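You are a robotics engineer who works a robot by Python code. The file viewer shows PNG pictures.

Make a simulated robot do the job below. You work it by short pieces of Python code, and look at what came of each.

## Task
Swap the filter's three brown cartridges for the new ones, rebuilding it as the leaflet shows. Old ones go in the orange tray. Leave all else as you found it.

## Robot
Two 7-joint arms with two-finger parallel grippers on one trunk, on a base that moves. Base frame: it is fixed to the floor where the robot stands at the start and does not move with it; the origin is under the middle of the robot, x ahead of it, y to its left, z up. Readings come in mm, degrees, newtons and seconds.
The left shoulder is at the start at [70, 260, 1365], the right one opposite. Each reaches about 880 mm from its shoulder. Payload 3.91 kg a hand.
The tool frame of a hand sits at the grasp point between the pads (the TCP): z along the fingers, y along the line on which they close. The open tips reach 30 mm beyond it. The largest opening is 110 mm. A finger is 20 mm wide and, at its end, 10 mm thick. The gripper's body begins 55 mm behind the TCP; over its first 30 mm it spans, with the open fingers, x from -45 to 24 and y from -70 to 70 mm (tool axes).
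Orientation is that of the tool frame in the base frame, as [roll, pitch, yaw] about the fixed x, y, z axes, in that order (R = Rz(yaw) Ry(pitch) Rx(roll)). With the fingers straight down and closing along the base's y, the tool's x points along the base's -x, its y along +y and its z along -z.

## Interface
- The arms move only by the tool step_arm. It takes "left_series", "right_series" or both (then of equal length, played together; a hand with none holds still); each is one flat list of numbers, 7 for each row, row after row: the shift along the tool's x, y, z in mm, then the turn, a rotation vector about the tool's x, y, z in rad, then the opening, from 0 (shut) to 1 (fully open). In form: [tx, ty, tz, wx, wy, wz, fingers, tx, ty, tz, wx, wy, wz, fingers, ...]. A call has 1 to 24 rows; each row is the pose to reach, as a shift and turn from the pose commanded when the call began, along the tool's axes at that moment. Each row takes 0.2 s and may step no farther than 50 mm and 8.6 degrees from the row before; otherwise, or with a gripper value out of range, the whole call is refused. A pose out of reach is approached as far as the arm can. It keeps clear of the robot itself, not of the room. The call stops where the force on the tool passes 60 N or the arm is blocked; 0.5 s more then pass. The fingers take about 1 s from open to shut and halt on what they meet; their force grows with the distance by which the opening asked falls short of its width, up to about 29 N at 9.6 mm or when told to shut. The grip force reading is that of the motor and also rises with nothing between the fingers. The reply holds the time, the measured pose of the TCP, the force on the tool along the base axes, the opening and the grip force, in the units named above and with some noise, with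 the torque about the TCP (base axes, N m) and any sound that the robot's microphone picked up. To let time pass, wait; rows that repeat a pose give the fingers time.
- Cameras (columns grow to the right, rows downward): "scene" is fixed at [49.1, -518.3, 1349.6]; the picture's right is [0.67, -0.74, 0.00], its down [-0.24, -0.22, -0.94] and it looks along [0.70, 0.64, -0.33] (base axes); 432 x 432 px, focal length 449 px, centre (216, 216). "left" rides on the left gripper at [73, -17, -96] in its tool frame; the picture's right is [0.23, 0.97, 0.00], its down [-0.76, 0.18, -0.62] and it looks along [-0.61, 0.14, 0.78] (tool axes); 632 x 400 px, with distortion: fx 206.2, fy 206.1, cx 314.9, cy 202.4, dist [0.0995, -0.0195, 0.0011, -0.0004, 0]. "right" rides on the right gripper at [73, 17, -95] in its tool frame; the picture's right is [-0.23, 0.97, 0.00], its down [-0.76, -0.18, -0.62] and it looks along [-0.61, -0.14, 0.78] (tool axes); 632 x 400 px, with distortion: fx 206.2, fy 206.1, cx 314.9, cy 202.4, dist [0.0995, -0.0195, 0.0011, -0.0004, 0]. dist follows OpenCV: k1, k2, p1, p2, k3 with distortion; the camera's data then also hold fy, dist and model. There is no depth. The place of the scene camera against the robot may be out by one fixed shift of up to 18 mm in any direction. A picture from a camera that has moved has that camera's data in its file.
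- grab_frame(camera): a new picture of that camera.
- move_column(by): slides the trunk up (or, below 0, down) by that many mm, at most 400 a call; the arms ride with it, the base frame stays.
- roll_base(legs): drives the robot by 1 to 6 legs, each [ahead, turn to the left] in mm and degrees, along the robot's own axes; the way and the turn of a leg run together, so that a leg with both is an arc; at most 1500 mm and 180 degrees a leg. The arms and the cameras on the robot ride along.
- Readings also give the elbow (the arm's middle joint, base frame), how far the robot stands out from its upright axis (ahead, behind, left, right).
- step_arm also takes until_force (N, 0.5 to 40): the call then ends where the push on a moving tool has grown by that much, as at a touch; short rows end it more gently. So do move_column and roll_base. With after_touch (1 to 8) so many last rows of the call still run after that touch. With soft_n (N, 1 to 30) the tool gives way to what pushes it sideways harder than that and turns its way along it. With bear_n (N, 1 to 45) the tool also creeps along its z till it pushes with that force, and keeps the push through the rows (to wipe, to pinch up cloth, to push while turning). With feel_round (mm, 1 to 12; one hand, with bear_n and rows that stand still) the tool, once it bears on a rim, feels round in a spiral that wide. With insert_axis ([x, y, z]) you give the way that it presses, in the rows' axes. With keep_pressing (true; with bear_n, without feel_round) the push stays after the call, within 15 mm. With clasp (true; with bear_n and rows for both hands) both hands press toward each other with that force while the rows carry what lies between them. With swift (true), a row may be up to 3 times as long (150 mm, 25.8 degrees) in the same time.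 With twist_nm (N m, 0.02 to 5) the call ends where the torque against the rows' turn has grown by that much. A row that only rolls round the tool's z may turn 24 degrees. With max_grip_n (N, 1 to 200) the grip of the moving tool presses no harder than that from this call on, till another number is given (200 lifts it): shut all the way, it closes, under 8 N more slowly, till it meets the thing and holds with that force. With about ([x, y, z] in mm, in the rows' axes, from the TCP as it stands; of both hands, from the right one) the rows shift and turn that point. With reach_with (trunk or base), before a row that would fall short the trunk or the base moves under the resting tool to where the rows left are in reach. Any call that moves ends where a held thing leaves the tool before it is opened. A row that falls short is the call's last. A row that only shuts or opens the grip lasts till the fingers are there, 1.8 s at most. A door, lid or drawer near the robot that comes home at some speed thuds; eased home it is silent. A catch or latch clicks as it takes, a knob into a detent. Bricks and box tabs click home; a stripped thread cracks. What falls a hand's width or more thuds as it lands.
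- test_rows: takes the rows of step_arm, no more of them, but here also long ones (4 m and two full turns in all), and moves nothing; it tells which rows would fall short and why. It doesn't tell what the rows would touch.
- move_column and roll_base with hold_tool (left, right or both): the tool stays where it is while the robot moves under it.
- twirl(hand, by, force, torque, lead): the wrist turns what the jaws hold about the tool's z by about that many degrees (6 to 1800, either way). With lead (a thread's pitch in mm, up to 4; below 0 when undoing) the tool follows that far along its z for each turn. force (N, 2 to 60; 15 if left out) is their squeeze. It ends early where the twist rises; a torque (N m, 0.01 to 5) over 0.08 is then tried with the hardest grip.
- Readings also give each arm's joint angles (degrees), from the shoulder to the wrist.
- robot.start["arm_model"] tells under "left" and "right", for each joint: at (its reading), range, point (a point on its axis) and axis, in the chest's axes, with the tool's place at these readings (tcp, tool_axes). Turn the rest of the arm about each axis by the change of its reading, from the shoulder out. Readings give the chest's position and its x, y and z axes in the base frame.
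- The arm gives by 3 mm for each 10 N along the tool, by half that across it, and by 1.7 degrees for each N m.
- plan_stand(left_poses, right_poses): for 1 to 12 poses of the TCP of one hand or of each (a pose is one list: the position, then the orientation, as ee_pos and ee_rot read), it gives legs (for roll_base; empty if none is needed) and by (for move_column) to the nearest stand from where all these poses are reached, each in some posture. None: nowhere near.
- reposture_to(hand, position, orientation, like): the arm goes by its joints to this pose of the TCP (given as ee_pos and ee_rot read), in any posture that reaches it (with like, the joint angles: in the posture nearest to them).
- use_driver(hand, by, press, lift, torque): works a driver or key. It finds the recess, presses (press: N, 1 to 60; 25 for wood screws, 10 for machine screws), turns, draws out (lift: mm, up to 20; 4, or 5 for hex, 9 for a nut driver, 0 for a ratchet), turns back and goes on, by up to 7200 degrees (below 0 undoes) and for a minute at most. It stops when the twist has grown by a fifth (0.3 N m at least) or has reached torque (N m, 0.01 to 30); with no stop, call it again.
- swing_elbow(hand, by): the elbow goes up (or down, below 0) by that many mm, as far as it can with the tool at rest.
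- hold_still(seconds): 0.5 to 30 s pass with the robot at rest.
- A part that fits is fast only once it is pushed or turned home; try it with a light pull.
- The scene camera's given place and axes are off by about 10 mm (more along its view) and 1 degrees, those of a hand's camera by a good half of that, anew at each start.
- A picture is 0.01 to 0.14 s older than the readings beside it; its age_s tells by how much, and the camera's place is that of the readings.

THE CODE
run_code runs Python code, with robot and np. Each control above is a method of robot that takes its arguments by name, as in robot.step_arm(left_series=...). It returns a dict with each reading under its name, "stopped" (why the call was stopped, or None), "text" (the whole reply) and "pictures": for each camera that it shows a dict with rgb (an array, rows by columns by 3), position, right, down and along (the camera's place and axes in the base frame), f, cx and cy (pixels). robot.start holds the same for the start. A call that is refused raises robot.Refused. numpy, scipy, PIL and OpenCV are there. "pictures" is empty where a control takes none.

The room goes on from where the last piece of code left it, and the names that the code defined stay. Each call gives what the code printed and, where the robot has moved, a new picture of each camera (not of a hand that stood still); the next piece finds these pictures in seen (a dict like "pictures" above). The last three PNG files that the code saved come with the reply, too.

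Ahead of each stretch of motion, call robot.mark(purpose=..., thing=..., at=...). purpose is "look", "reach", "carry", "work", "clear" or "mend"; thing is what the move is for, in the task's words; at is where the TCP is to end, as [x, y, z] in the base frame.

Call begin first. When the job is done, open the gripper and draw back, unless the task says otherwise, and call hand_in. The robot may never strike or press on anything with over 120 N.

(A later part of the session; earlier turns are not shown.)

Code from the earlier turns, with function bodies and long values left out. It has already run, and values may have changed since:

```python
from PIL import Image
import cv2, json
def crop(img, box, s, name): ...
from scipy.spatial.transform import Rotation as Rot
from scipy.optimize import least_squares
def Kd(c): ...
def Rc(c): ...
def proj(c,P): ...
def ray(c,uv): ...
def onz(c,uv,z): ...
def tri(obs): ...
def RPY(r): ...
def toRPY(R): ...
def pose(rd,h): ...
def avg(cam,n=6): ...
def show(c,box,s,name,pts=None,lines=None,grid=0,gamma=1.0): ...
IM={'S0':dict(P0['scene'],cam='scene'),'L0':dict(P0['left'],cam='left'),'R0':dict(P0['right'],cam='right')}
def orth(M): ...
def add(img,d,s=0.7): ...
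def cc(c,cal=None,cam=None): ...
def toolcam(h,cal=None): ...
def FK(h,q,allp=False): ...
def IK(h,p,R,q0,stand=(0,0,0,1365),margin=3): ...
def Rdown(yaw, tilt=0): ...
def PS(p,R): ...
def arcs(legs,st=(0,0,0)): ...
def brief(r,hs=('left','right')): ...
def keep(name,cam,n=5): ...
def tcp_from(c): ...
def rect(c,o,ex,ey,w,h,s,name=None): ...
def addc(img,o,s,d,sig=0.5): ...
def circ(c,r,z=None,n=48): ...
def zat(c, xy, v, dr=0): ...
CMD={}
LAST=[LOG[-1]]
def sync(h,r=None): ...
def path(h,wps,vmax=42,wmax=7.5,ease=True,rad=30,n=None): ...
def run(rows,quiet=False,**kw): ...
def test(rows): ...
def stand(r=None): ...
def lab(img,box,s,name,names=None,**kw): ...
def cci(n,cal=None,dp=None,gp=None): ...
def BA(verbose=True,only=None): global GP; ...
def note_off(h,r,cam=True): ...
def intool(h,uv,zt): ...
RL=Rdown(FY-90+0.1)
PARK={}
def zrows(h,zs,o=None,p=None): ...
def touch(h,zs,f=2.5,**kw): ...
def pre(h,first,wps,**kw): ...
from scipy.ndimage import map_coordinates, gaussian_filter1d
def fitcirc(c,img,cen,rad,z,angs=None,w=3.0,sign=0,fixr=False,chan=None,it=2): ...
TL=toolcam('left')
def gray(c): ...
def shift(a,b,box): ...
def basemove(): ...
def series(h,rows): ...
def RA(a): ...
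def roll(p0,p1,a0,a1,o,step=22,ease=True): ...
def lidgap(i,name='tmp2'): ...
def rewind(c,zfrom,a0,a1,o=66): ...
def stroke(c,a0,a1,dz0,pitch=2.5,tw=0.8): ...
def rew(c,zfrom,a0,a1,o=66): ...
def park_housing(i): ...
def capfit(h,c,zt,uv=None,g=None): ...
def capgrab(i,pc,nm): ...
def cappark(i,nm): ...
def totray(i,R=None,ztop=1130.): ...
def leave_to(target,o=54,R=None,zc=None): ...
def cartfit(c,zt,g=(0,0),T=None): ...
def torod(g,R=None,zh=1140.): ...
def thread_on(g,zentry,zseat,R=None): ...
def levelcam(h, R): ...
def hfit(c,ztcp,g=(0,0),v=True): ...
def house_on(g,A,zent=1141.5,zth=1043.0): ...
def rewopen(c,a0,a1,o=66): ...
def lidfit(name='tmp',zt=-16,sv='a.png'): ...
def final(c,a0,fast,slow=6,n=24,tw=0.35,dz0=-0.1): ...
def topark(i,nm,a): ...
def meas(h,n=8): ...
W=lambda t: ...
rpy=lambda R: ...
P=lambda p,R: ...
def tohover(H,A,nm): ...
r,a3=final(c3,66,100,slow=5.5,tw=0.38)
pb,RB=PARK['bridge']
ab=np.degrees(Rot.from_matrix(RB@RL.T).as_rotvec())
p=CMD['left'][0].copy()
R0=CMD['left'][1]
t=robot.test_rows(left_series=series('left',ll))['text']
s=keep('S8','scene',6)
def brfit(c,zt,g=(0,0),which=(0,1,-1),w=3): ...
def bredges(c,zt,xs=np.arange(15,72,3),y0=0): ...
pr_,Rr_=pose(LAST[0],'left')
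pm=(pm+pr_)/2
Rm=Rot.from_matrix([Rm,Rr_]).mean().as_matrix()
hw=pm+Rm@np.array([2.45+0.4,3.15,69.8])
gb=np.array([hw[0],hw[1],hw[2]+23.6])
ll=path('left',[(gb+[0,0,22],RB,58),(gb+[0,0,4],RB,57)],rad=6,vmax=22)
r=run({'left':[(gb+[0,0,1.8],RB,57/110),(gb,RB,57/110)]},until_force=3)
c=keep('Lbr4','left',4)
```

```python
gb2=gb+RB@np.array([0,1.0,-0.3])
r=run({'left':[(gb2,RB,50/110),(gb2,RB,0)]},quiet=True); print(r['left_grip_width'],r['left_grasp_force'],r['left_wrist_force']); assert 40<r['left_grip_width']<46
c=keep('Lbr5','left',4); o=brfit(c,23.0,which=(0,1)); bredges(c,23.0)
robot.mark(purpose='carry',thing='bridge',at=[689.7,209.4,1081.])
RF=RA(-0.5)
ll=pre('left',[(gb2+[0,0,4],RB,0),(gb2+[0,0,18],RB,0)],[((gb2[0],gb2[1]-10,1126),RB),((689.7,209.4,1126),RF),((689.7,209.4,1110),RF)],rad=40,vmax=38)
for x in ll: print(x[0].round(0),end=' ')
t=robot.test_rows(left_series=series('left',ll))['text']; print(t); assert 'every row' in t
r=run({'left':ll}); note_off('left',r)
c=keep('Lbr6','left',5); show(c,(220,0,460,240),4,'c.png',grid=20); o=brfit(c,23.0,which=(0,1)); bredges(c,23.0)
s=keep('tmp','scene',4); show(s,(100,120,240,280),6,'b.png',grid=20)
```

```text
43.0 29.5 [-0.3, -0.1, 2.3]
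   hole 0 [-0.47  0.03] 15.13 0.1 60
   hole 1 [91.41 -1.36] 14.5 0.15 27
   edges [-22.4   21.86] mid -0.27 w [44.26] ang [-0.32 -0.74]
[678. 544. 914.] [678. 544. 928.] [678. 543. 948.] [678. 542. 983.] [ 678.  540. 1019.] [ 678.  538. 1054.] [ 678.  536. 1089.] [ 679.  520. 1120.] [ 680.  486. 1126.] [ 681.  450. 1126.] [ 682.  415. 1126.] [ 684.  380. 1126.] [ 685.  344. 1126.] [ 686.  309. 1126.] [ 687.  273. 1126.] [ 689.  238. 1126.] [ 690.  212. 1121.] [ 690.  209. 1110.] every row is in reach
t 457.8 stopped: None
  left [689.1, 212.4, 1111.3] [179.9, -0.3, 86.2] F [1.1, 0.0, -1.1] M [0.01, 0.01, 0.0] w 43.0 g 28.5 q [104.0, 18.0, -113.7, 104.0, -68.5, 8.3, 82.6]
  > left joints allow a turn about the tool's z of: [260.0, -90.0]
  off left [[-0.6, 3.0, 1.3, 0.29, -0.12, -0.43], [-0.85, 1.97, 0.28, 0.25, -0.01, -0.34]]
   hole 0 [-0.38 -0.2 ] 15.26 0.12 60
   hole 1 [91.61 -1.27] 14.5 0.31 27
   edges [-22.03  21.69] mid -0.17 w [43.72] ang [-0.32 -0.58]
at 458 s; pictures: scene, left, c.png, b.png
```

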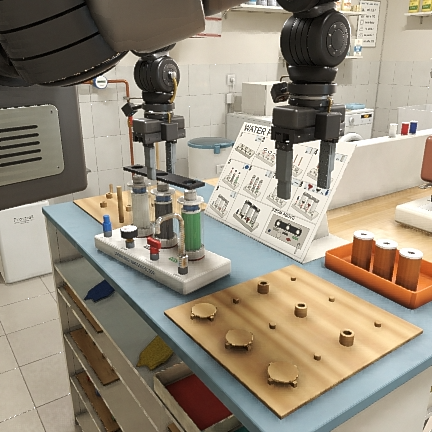

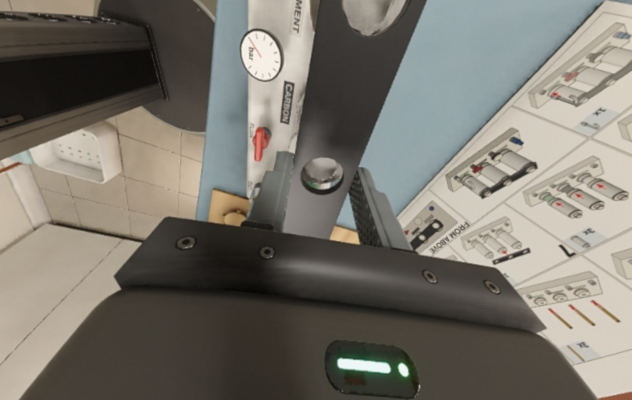

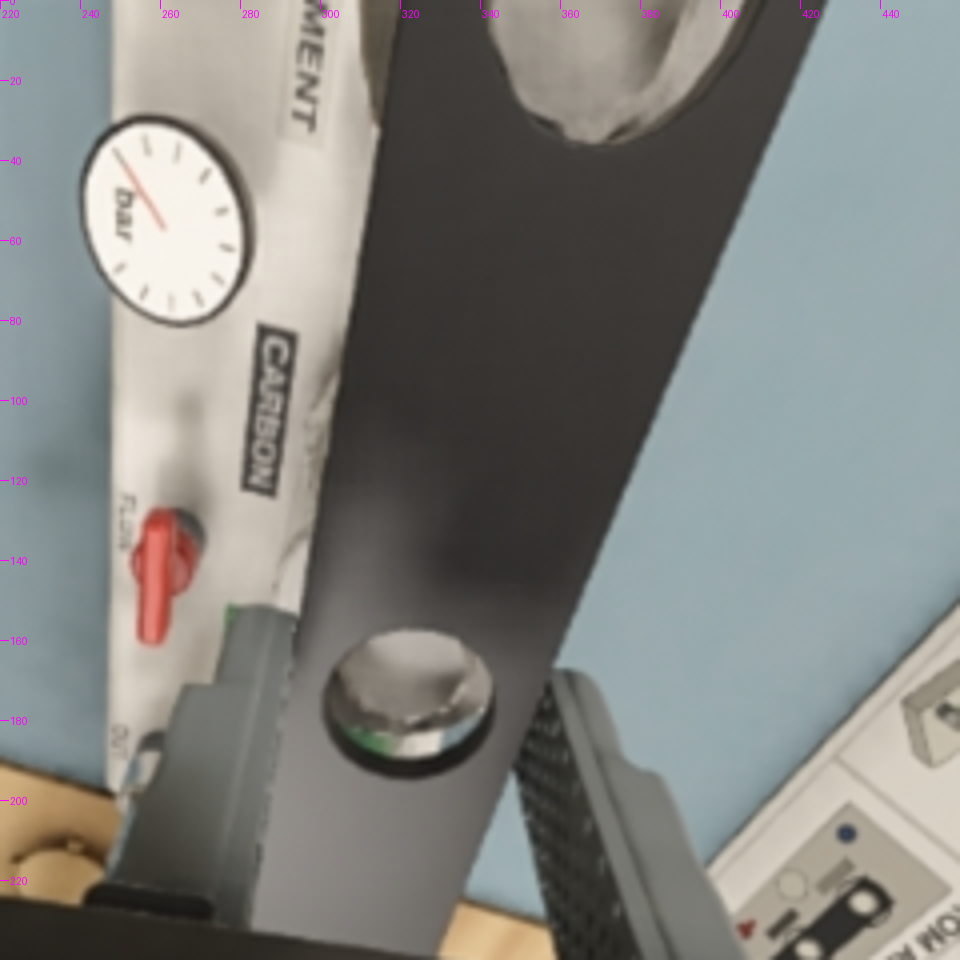

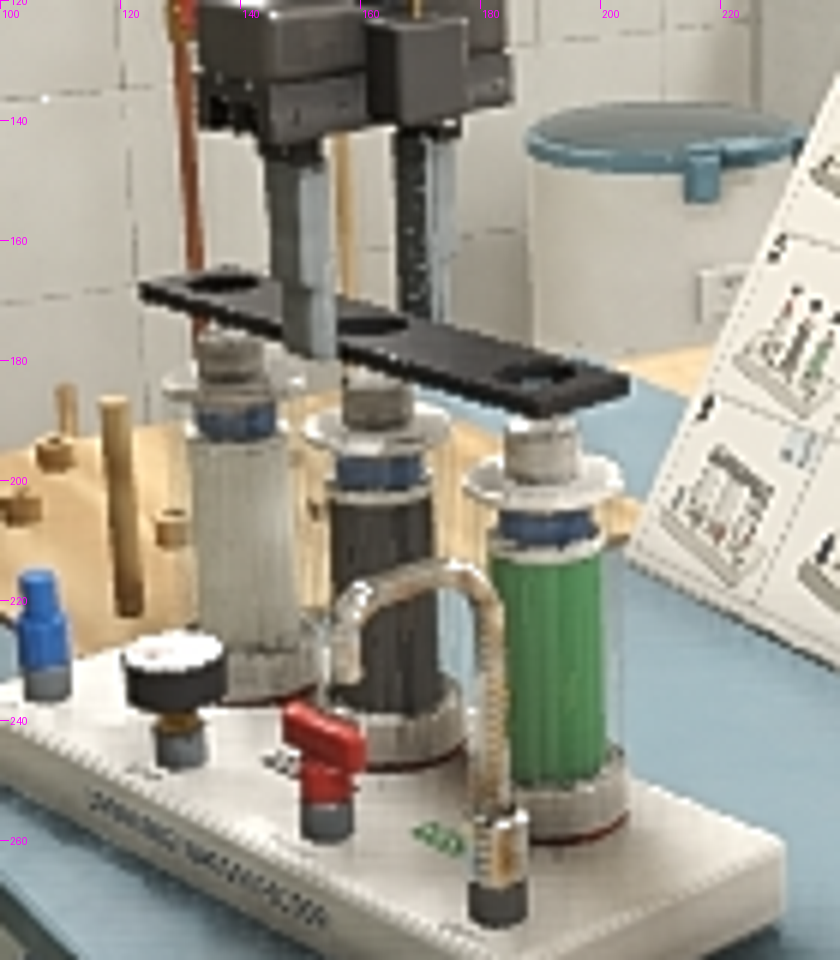

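```python
def ortho(c,ztcp,zpl,xr,yr,res=0.5,lev=None):
    xs=np.arange(xr[0],xr[1],res); ys=np.arange(yr[0],yr[1],res); X,Y=np.meshgrid(xs,ys,indexing='ij')
    P=np.c_[X.ravel(),Y.ravel(),np.full(X.size,ztcp-zpl)]
    if lev is not None: P=P@lev
    uv=proj(TL,P)-0.5; a=np.asarray(c['rgb'],float)
    return np.stack([map_coordinates(a[...,k],[uv[:,1],uv[:,0]],order=1,mode='nearest').reshape(X.shape) for k in range(3)],-1)
def levmat(c):
    p,R=tcp_from(c); yaw=np.degrees(np.arctan2(R[1,0],R[0,0])); R0=RPY([180,0,yaw]); return p,yaw,(R.T@R0).T
p0_,y0_,L0=levmat(IM['Lbr0']); p1_,y1_,L1=levmat(IM['Lbr6']); print(p0_,y0_,p1_,y1_,np.degrees(Rot.from_matrix(L0).as_rotvec()),np.degrees(Rot.from_matrix(L1).as_rotvec()))
A=ortho(IM['Lbr0'],1081.4,917,(-80,150),(-110,-10),lev=L0); B=ortho(IM['Lbr6'],1110.8,917,(-80,150),(-110,-10),lev=L1)
im=np.concatenate([A,B],1)[::-1]; Image.fromarray(np.clip(im,0,255).astype(np.uint8)).resize((im.shape[1]*2,im.shape[0]*2),Image.BICUBIC).save('a.png')
T=dict(TL); T['rgb']=IM['Lbr6']['rgb']
show(T,(290,130,360,210),10,'b.png',lines=[circ((-2.5,0),13.5,44.3),circ((-2.5,0),28.3,59.8),circ((-2.5,0),13.5,59.8)])
show(T,(300,0,430,70),7,'c.png',lines=[circ((89.5,-1),13.5,44.3),circ((89.5,-1),28.3,59.8),circ((89.5,-1),13.5,59.8)])
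```

```text
[ 688.69  210.52 1081.7 ] 87.13278400102244 [ 688.85  211.37 1110.28] 86.28682773238513 [ 0.2   0.03 -0.  ] [ 0.01  0.25 -0.  ]
at 458 s; pictures: a.png, b.png, c.png
```

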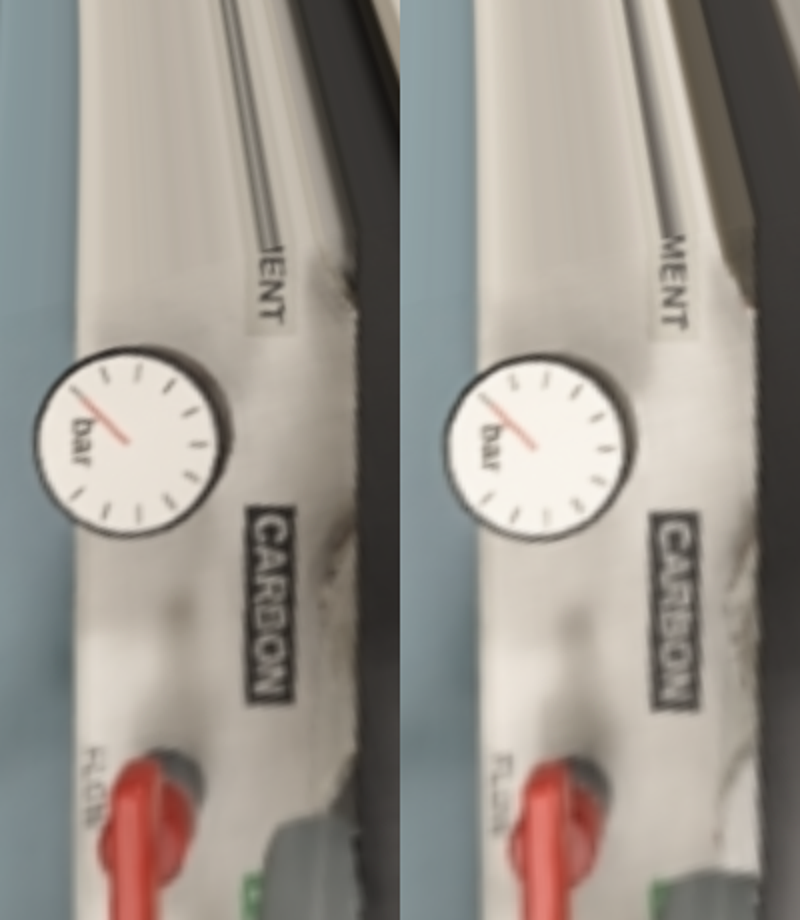

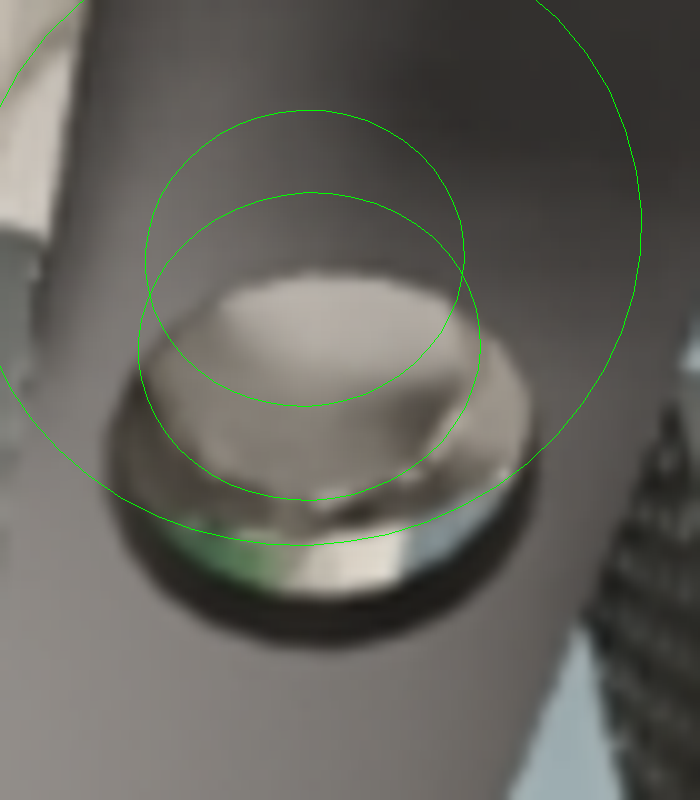

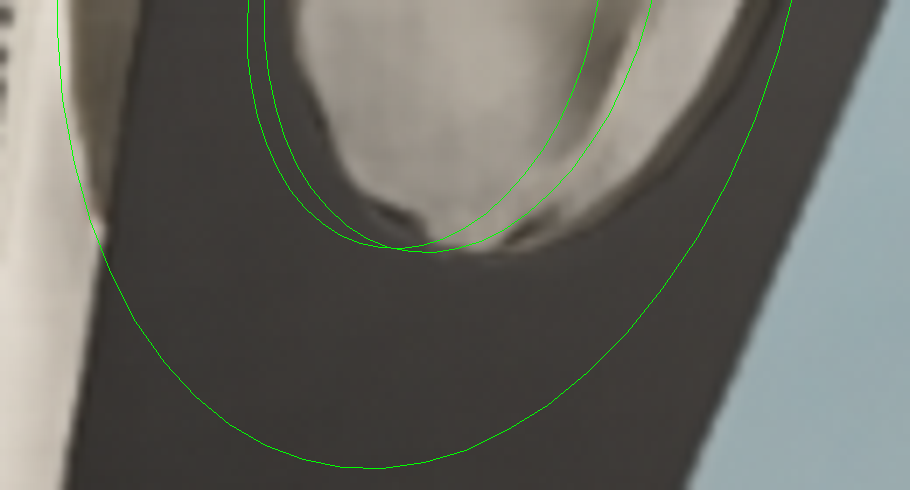

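```python
def eccp(A,B,xr,yr,x0=-80,y0=-110,res=0.5):
    i0,i1=int((xr[0]-x0)/res),int((xr[1]-x0)/res); j0,j1=int((yr[0]-y0)/res),int((yr[1]-y0)/res)
    a=A.mean(2).astype(np.float32)[i0:i1,j0:j1]; b=B.mean(2).astype(np.float32)[i0:i1,j0:j1]
    hp=lambda x:(lambda y:(y-y.mean())/y.std())(x-cv2.GaussianBlur(x,(0,0),8))
    cc_,W=cv2.findTransformECC(hp(a),hp(b),np.eye(2,3,dtype=np.float32),cv2.MOTION_TRANSLATION,(3,100,1e-6),None,5)
    return np.array([W[1,2],W[0,2]])*res,cc_
for nm,xr,yr in (('carbon',(-32,30),(-54,-31)),('ent',(63,86),(-50,-34)),('flow',(-60,-32),(-94,-83)),('edge top',(66,82),(-98,-82)),('edge mid',(-25,8),(-98,-82))):
    try: print(nm,eccp(A,B,xr,yr))
    except Exception as e: print(nm,'x')
print('ref bridge in hand'); brfit(IM['Lbr0'],22.8,which=(0,1)); bredges(IM['Lbr0'],22.8)
print('ref knobs',fitcirc(TL,IM['Lbr0']['rgb'],(0,0),13,1081.4-1066.5,w=2.5,sign=-1),fitcirc(TL,IM['Lbr0']['rgb'],(91,0),13,1081.4-1066.5,w=2.5,sign=-1,angs=np.arange(115,246,5),fixr=True))
print('lid1 now',fitcirc(TL,IM['Lbr6']['rgb'],(89.5,-1),28.3,59.8,w=2.5,sign=1,angs=np.arange(225,275,3),fixr=True))
```

```text
carbon (array([-1.53,  1.23], dtype=float32), 0.9658611425141496)
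ent (array([-1.52,  0.58], dtype=float32), 0.940941127889537)
flow (array([-2.11,  1.52], dtype=float32), 0.9650773997498037)
edge top (array([-1.85,  0.28], dtype=float32), 0.9889874759444334)
edge mid (array([-2.56,  1.18], dtype=float32), 0.9872948978628395)
ref bridge in hand
   hole 0 [-2.48 -0.28] 15.75 0.61 53
   hole 1 [91.95  1.27] 14.5 0.19 27
   edges [-22.26  21.6 ] mid -0.33 w [43.87] ang [ 0.25 -0.07]
ref knobs (array([-1.18, -0.5 ]), np.float64(13.66340408076717), np.float64(0.2225638517012083), 60) (array([90.09, -0.28]), 13, np.float64(0.19334279824087375), 27)
lid1 now (array([90.03, -0.35]), 28.3, np.float64(0.1432496864078061), 16)
at 458 s; pictures: none, as the robot has not moved
```

```python
g=CMD['left'][0][:2]+np.array([0.75,-1.95])
r=run({'left':[(np.array([g[0],g[1],z]),RF,0) for z in (1105,1100,1096,1092,1088,1084.5,1082,1080.5,1079,1077.5,1076)]},until_force=3.5)
c=keep('Lbr7','left',5); show(c,(220,0,460,240),4,'c.png',grid=20); print(tcp_from(c)[0])
s=keep('tmp','scene',4); show(s,(100,140,240,280),6,'b.png',grid=20); show(IM['S1'],(100,140,240,280),6,'a.png',grid=20); basemove()
```

```text
t 460.1 stopped: stopped in row 9 (left hand): the force on the tool changed by as much as was asked; the commanded pose now lies on the row's line, as far along as the tool got
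  left [689.5, 208.4, 1082.3] [180.0, -0.4, 86.4] F [0.6, -0.6, -1.2] M [0.03, -0.04, 0.02] w 43.0 g 28.8 q [100.7, 17.1, -114.6, 102.2, -67.3, 5.5, 81.8]
  > left joints allow a turn about the tool's z of: [260.0, -90.0]
  > stopped in row 9 (left hand): the force on the tool changed by as much as was asked; the commanded pose now lies on the row's line, as far along as the tool got
[ 689.61  209.07 1081.86]
  base px [0.64, -0.49, 0.26, -0.37]
at 460 s; pictures: scene, left, c.png, b.png, a.png
```

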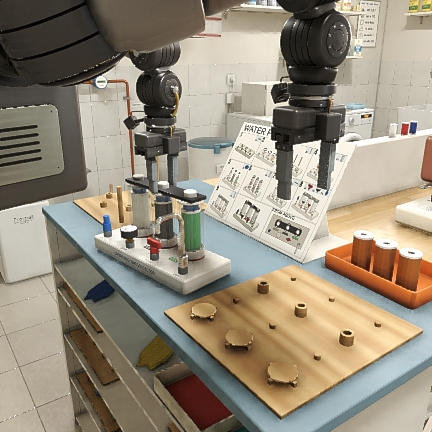

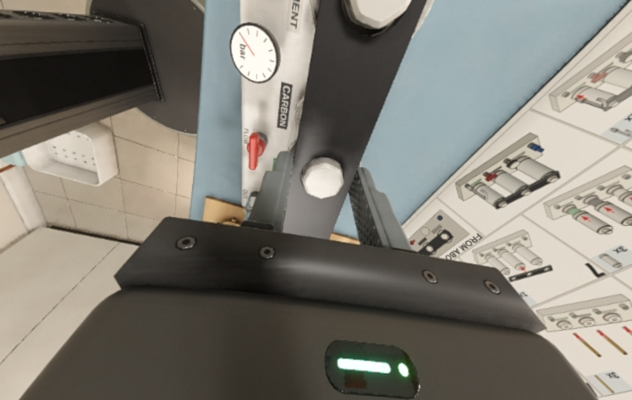

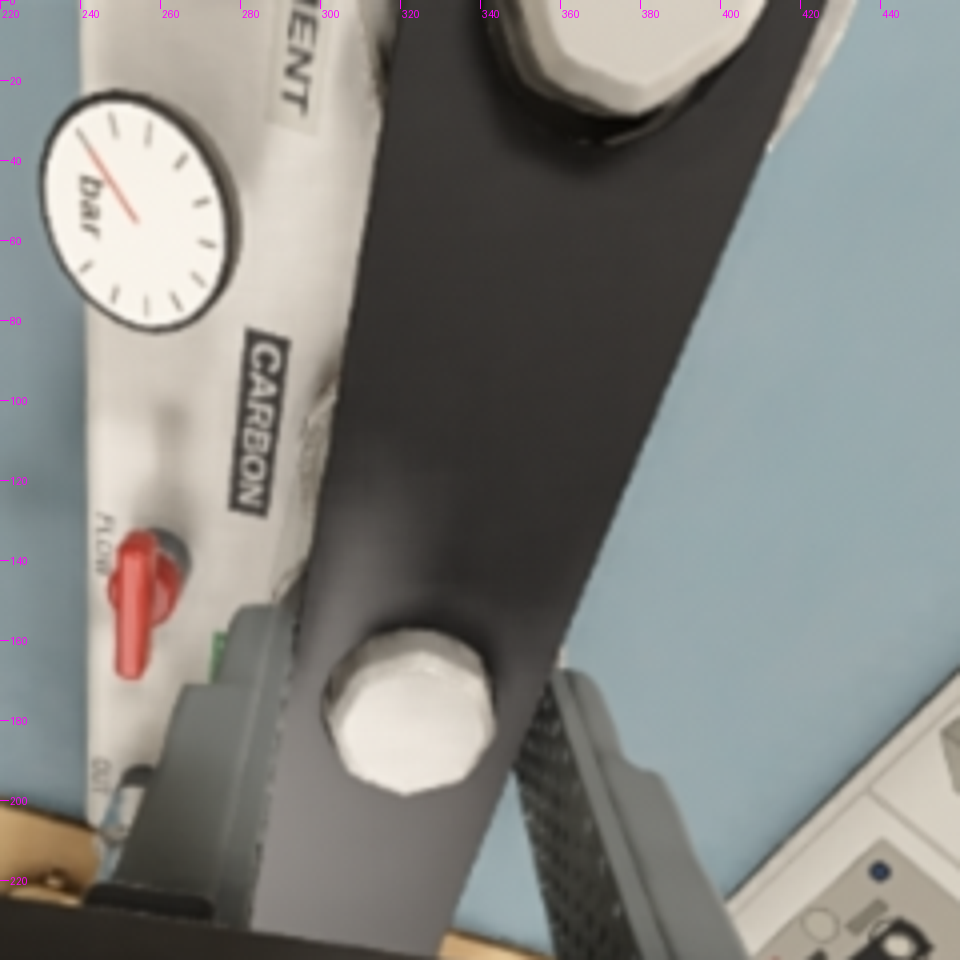

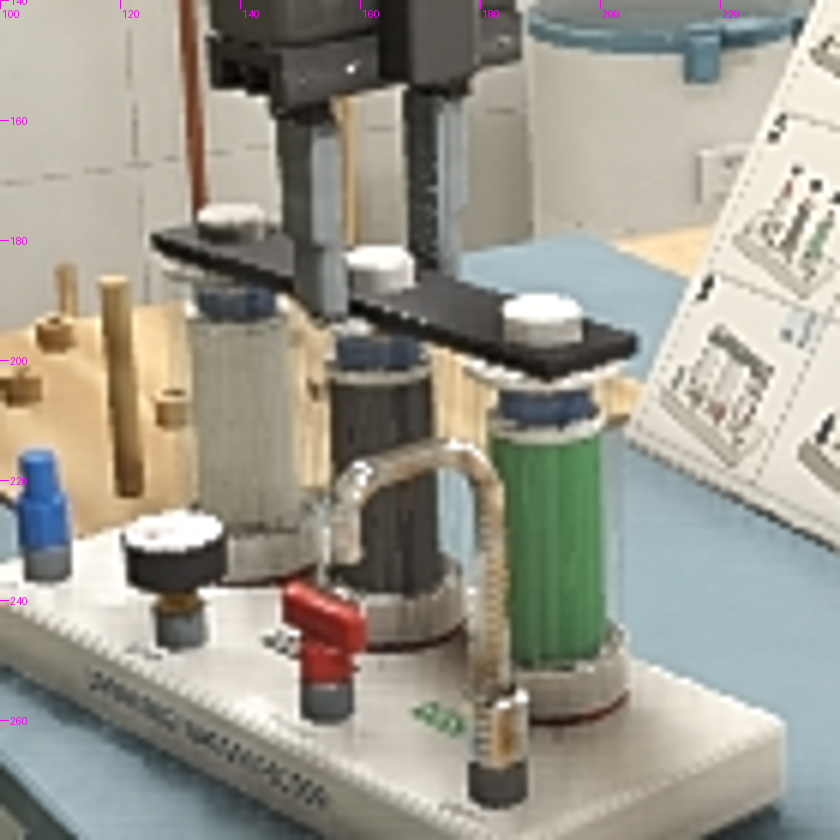

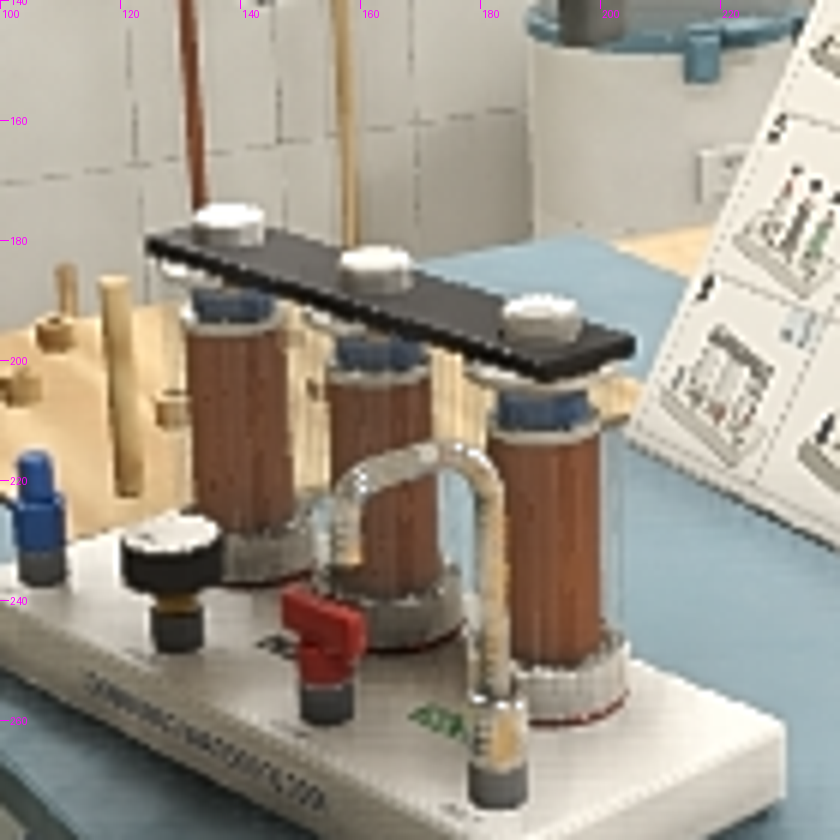

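```python
p=CMD['left'][0].copy(); R0=CMD['left'][1]
robot.mark(purpose='clear',thing='bridge',at=[600.,380.,1200.])
ll=pre('left',[(p,R0,62/110)],[((p[0],p[1],1150),R0,70),((600,380,1200),R0,80)],rad=25,vmax=36)
t=robot.test_rows(left_series=series('left',ll))['text']; print(t); assert 'every row' in t
r=run({'left':ll})
s=keep('S9','scene',8); show(s,(100,140,240,280),6,'b.png',grid=20); basemove()
show(s,(0,100,432,432),2.4,'a.png',grid=20); show(IM['S1'],(0,100,432,432),2.4,'c.png',grid=20)
for nm,box in (('bridge left',(122,172,148,192)),('bridge right',(184,187,210,207)),('base left',(98,212,114,240)),('spout',(172,252,196,298)),('leaflet',(230,190,330,260)),('tray',(326,244,350,280)),('board',(180,295,260,350))): print(nm,shift(IM['S1'],s,box))
```

```text
every row is in reach
t 463.1 stopped: None
  left [598.9, 378.0, 1199.8] [-179.9, 0.0, 86.6] F [0.4, -0.2, -0.1] M [0.02, -0.05, 0.0] w 80.3 g 0.1 q [124.1, 46.3, -119.6, 131.7, -72.0, 14.7, 79.9]
  > left joints allow a turn about the tool's z of: [250.0, -90.0]
  base px [0.7, -0.41, 0.32, -0.5]
bridge left [0.5400000214576721, -0.18000000715255737]
bridge right [0.4000000059604645, -0.05999999865889549]
base left [0.3100000023841858, -0.8100000023841858]
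spout [0.33000001311302185, -0.44999998807907104]
leaflet [0.05999999865889549, 0.12999999523162842]
tray [7.409999847412109, -1.2400000095367432]
board [0.1899999976158142, 0.15000000596046448]
at 463 s; pictures: scene, left, b.png, a.png, c.png
```

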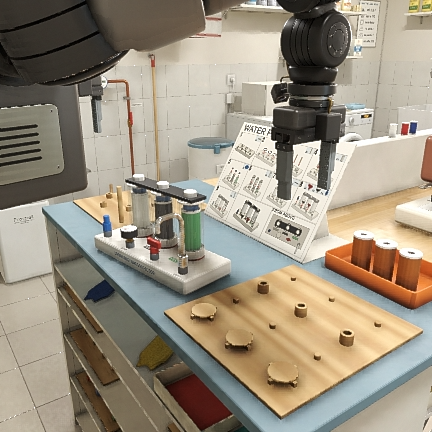

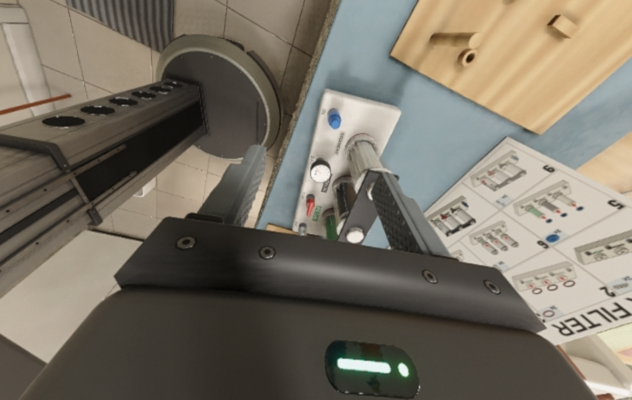

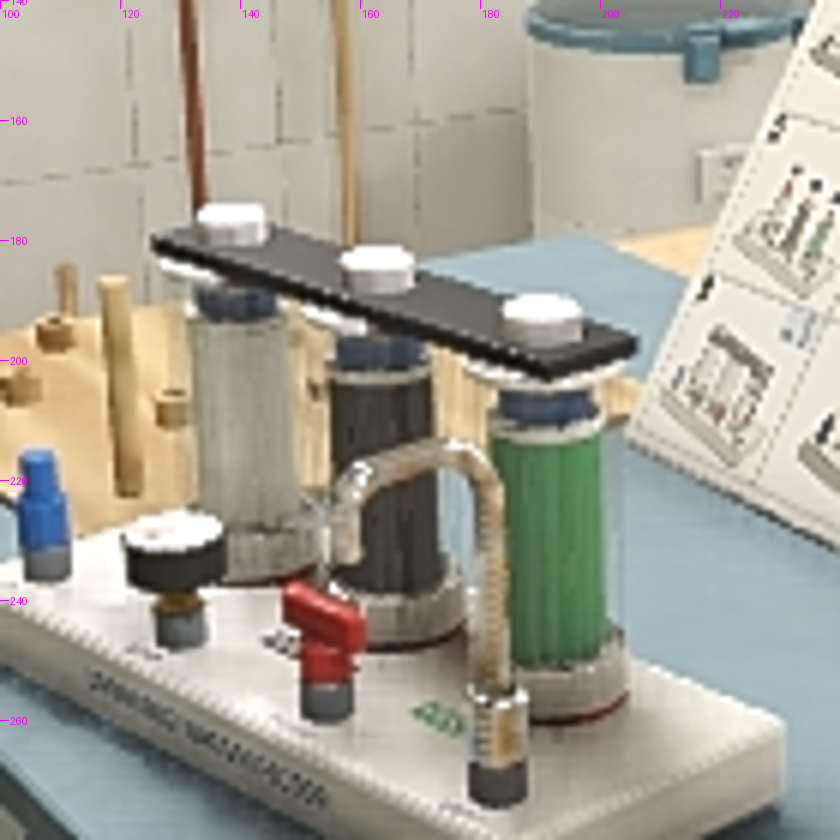

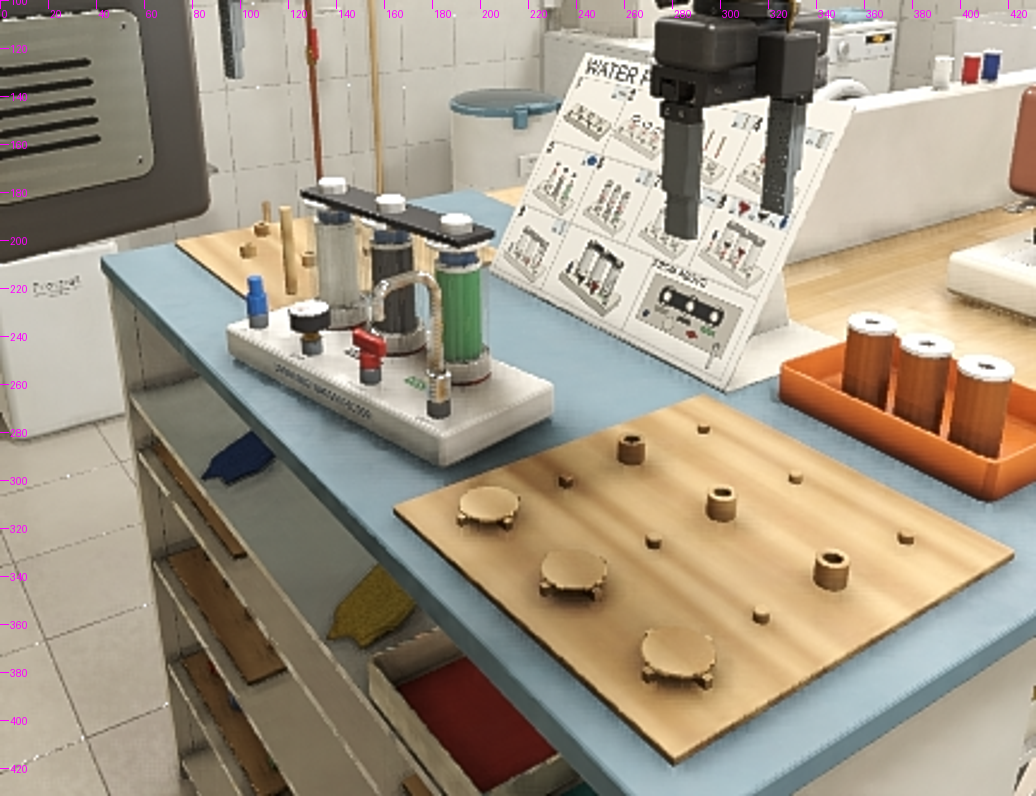

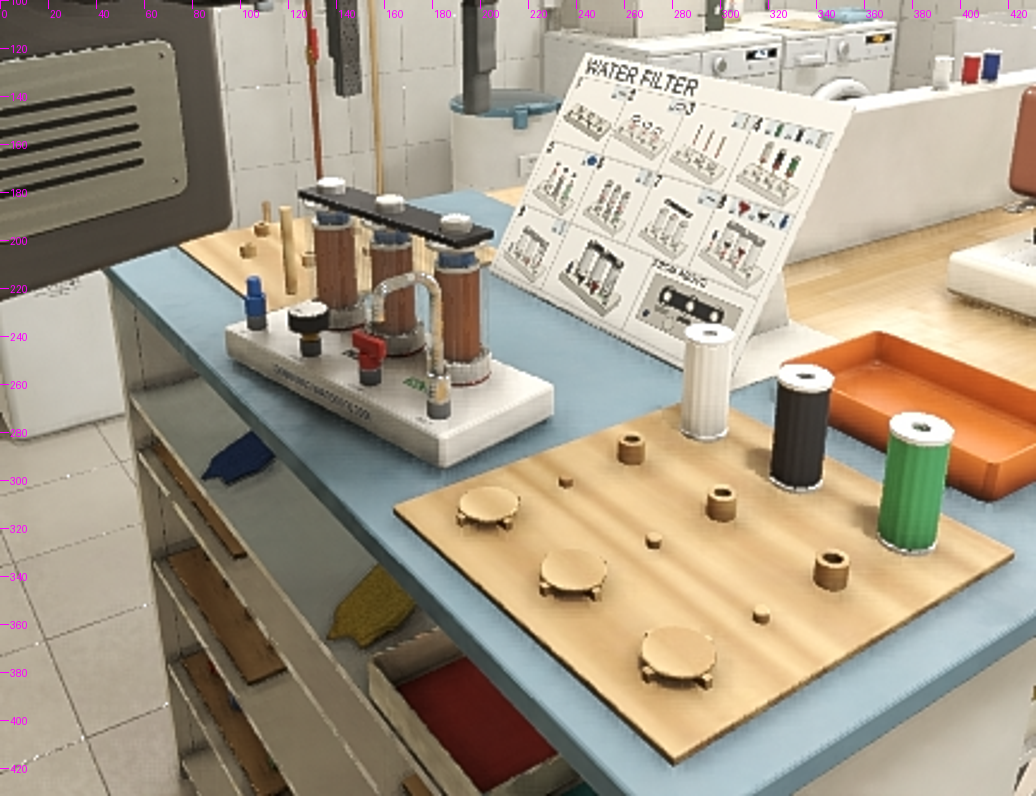

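Request:
hand_in()

```text
Handed in.
```

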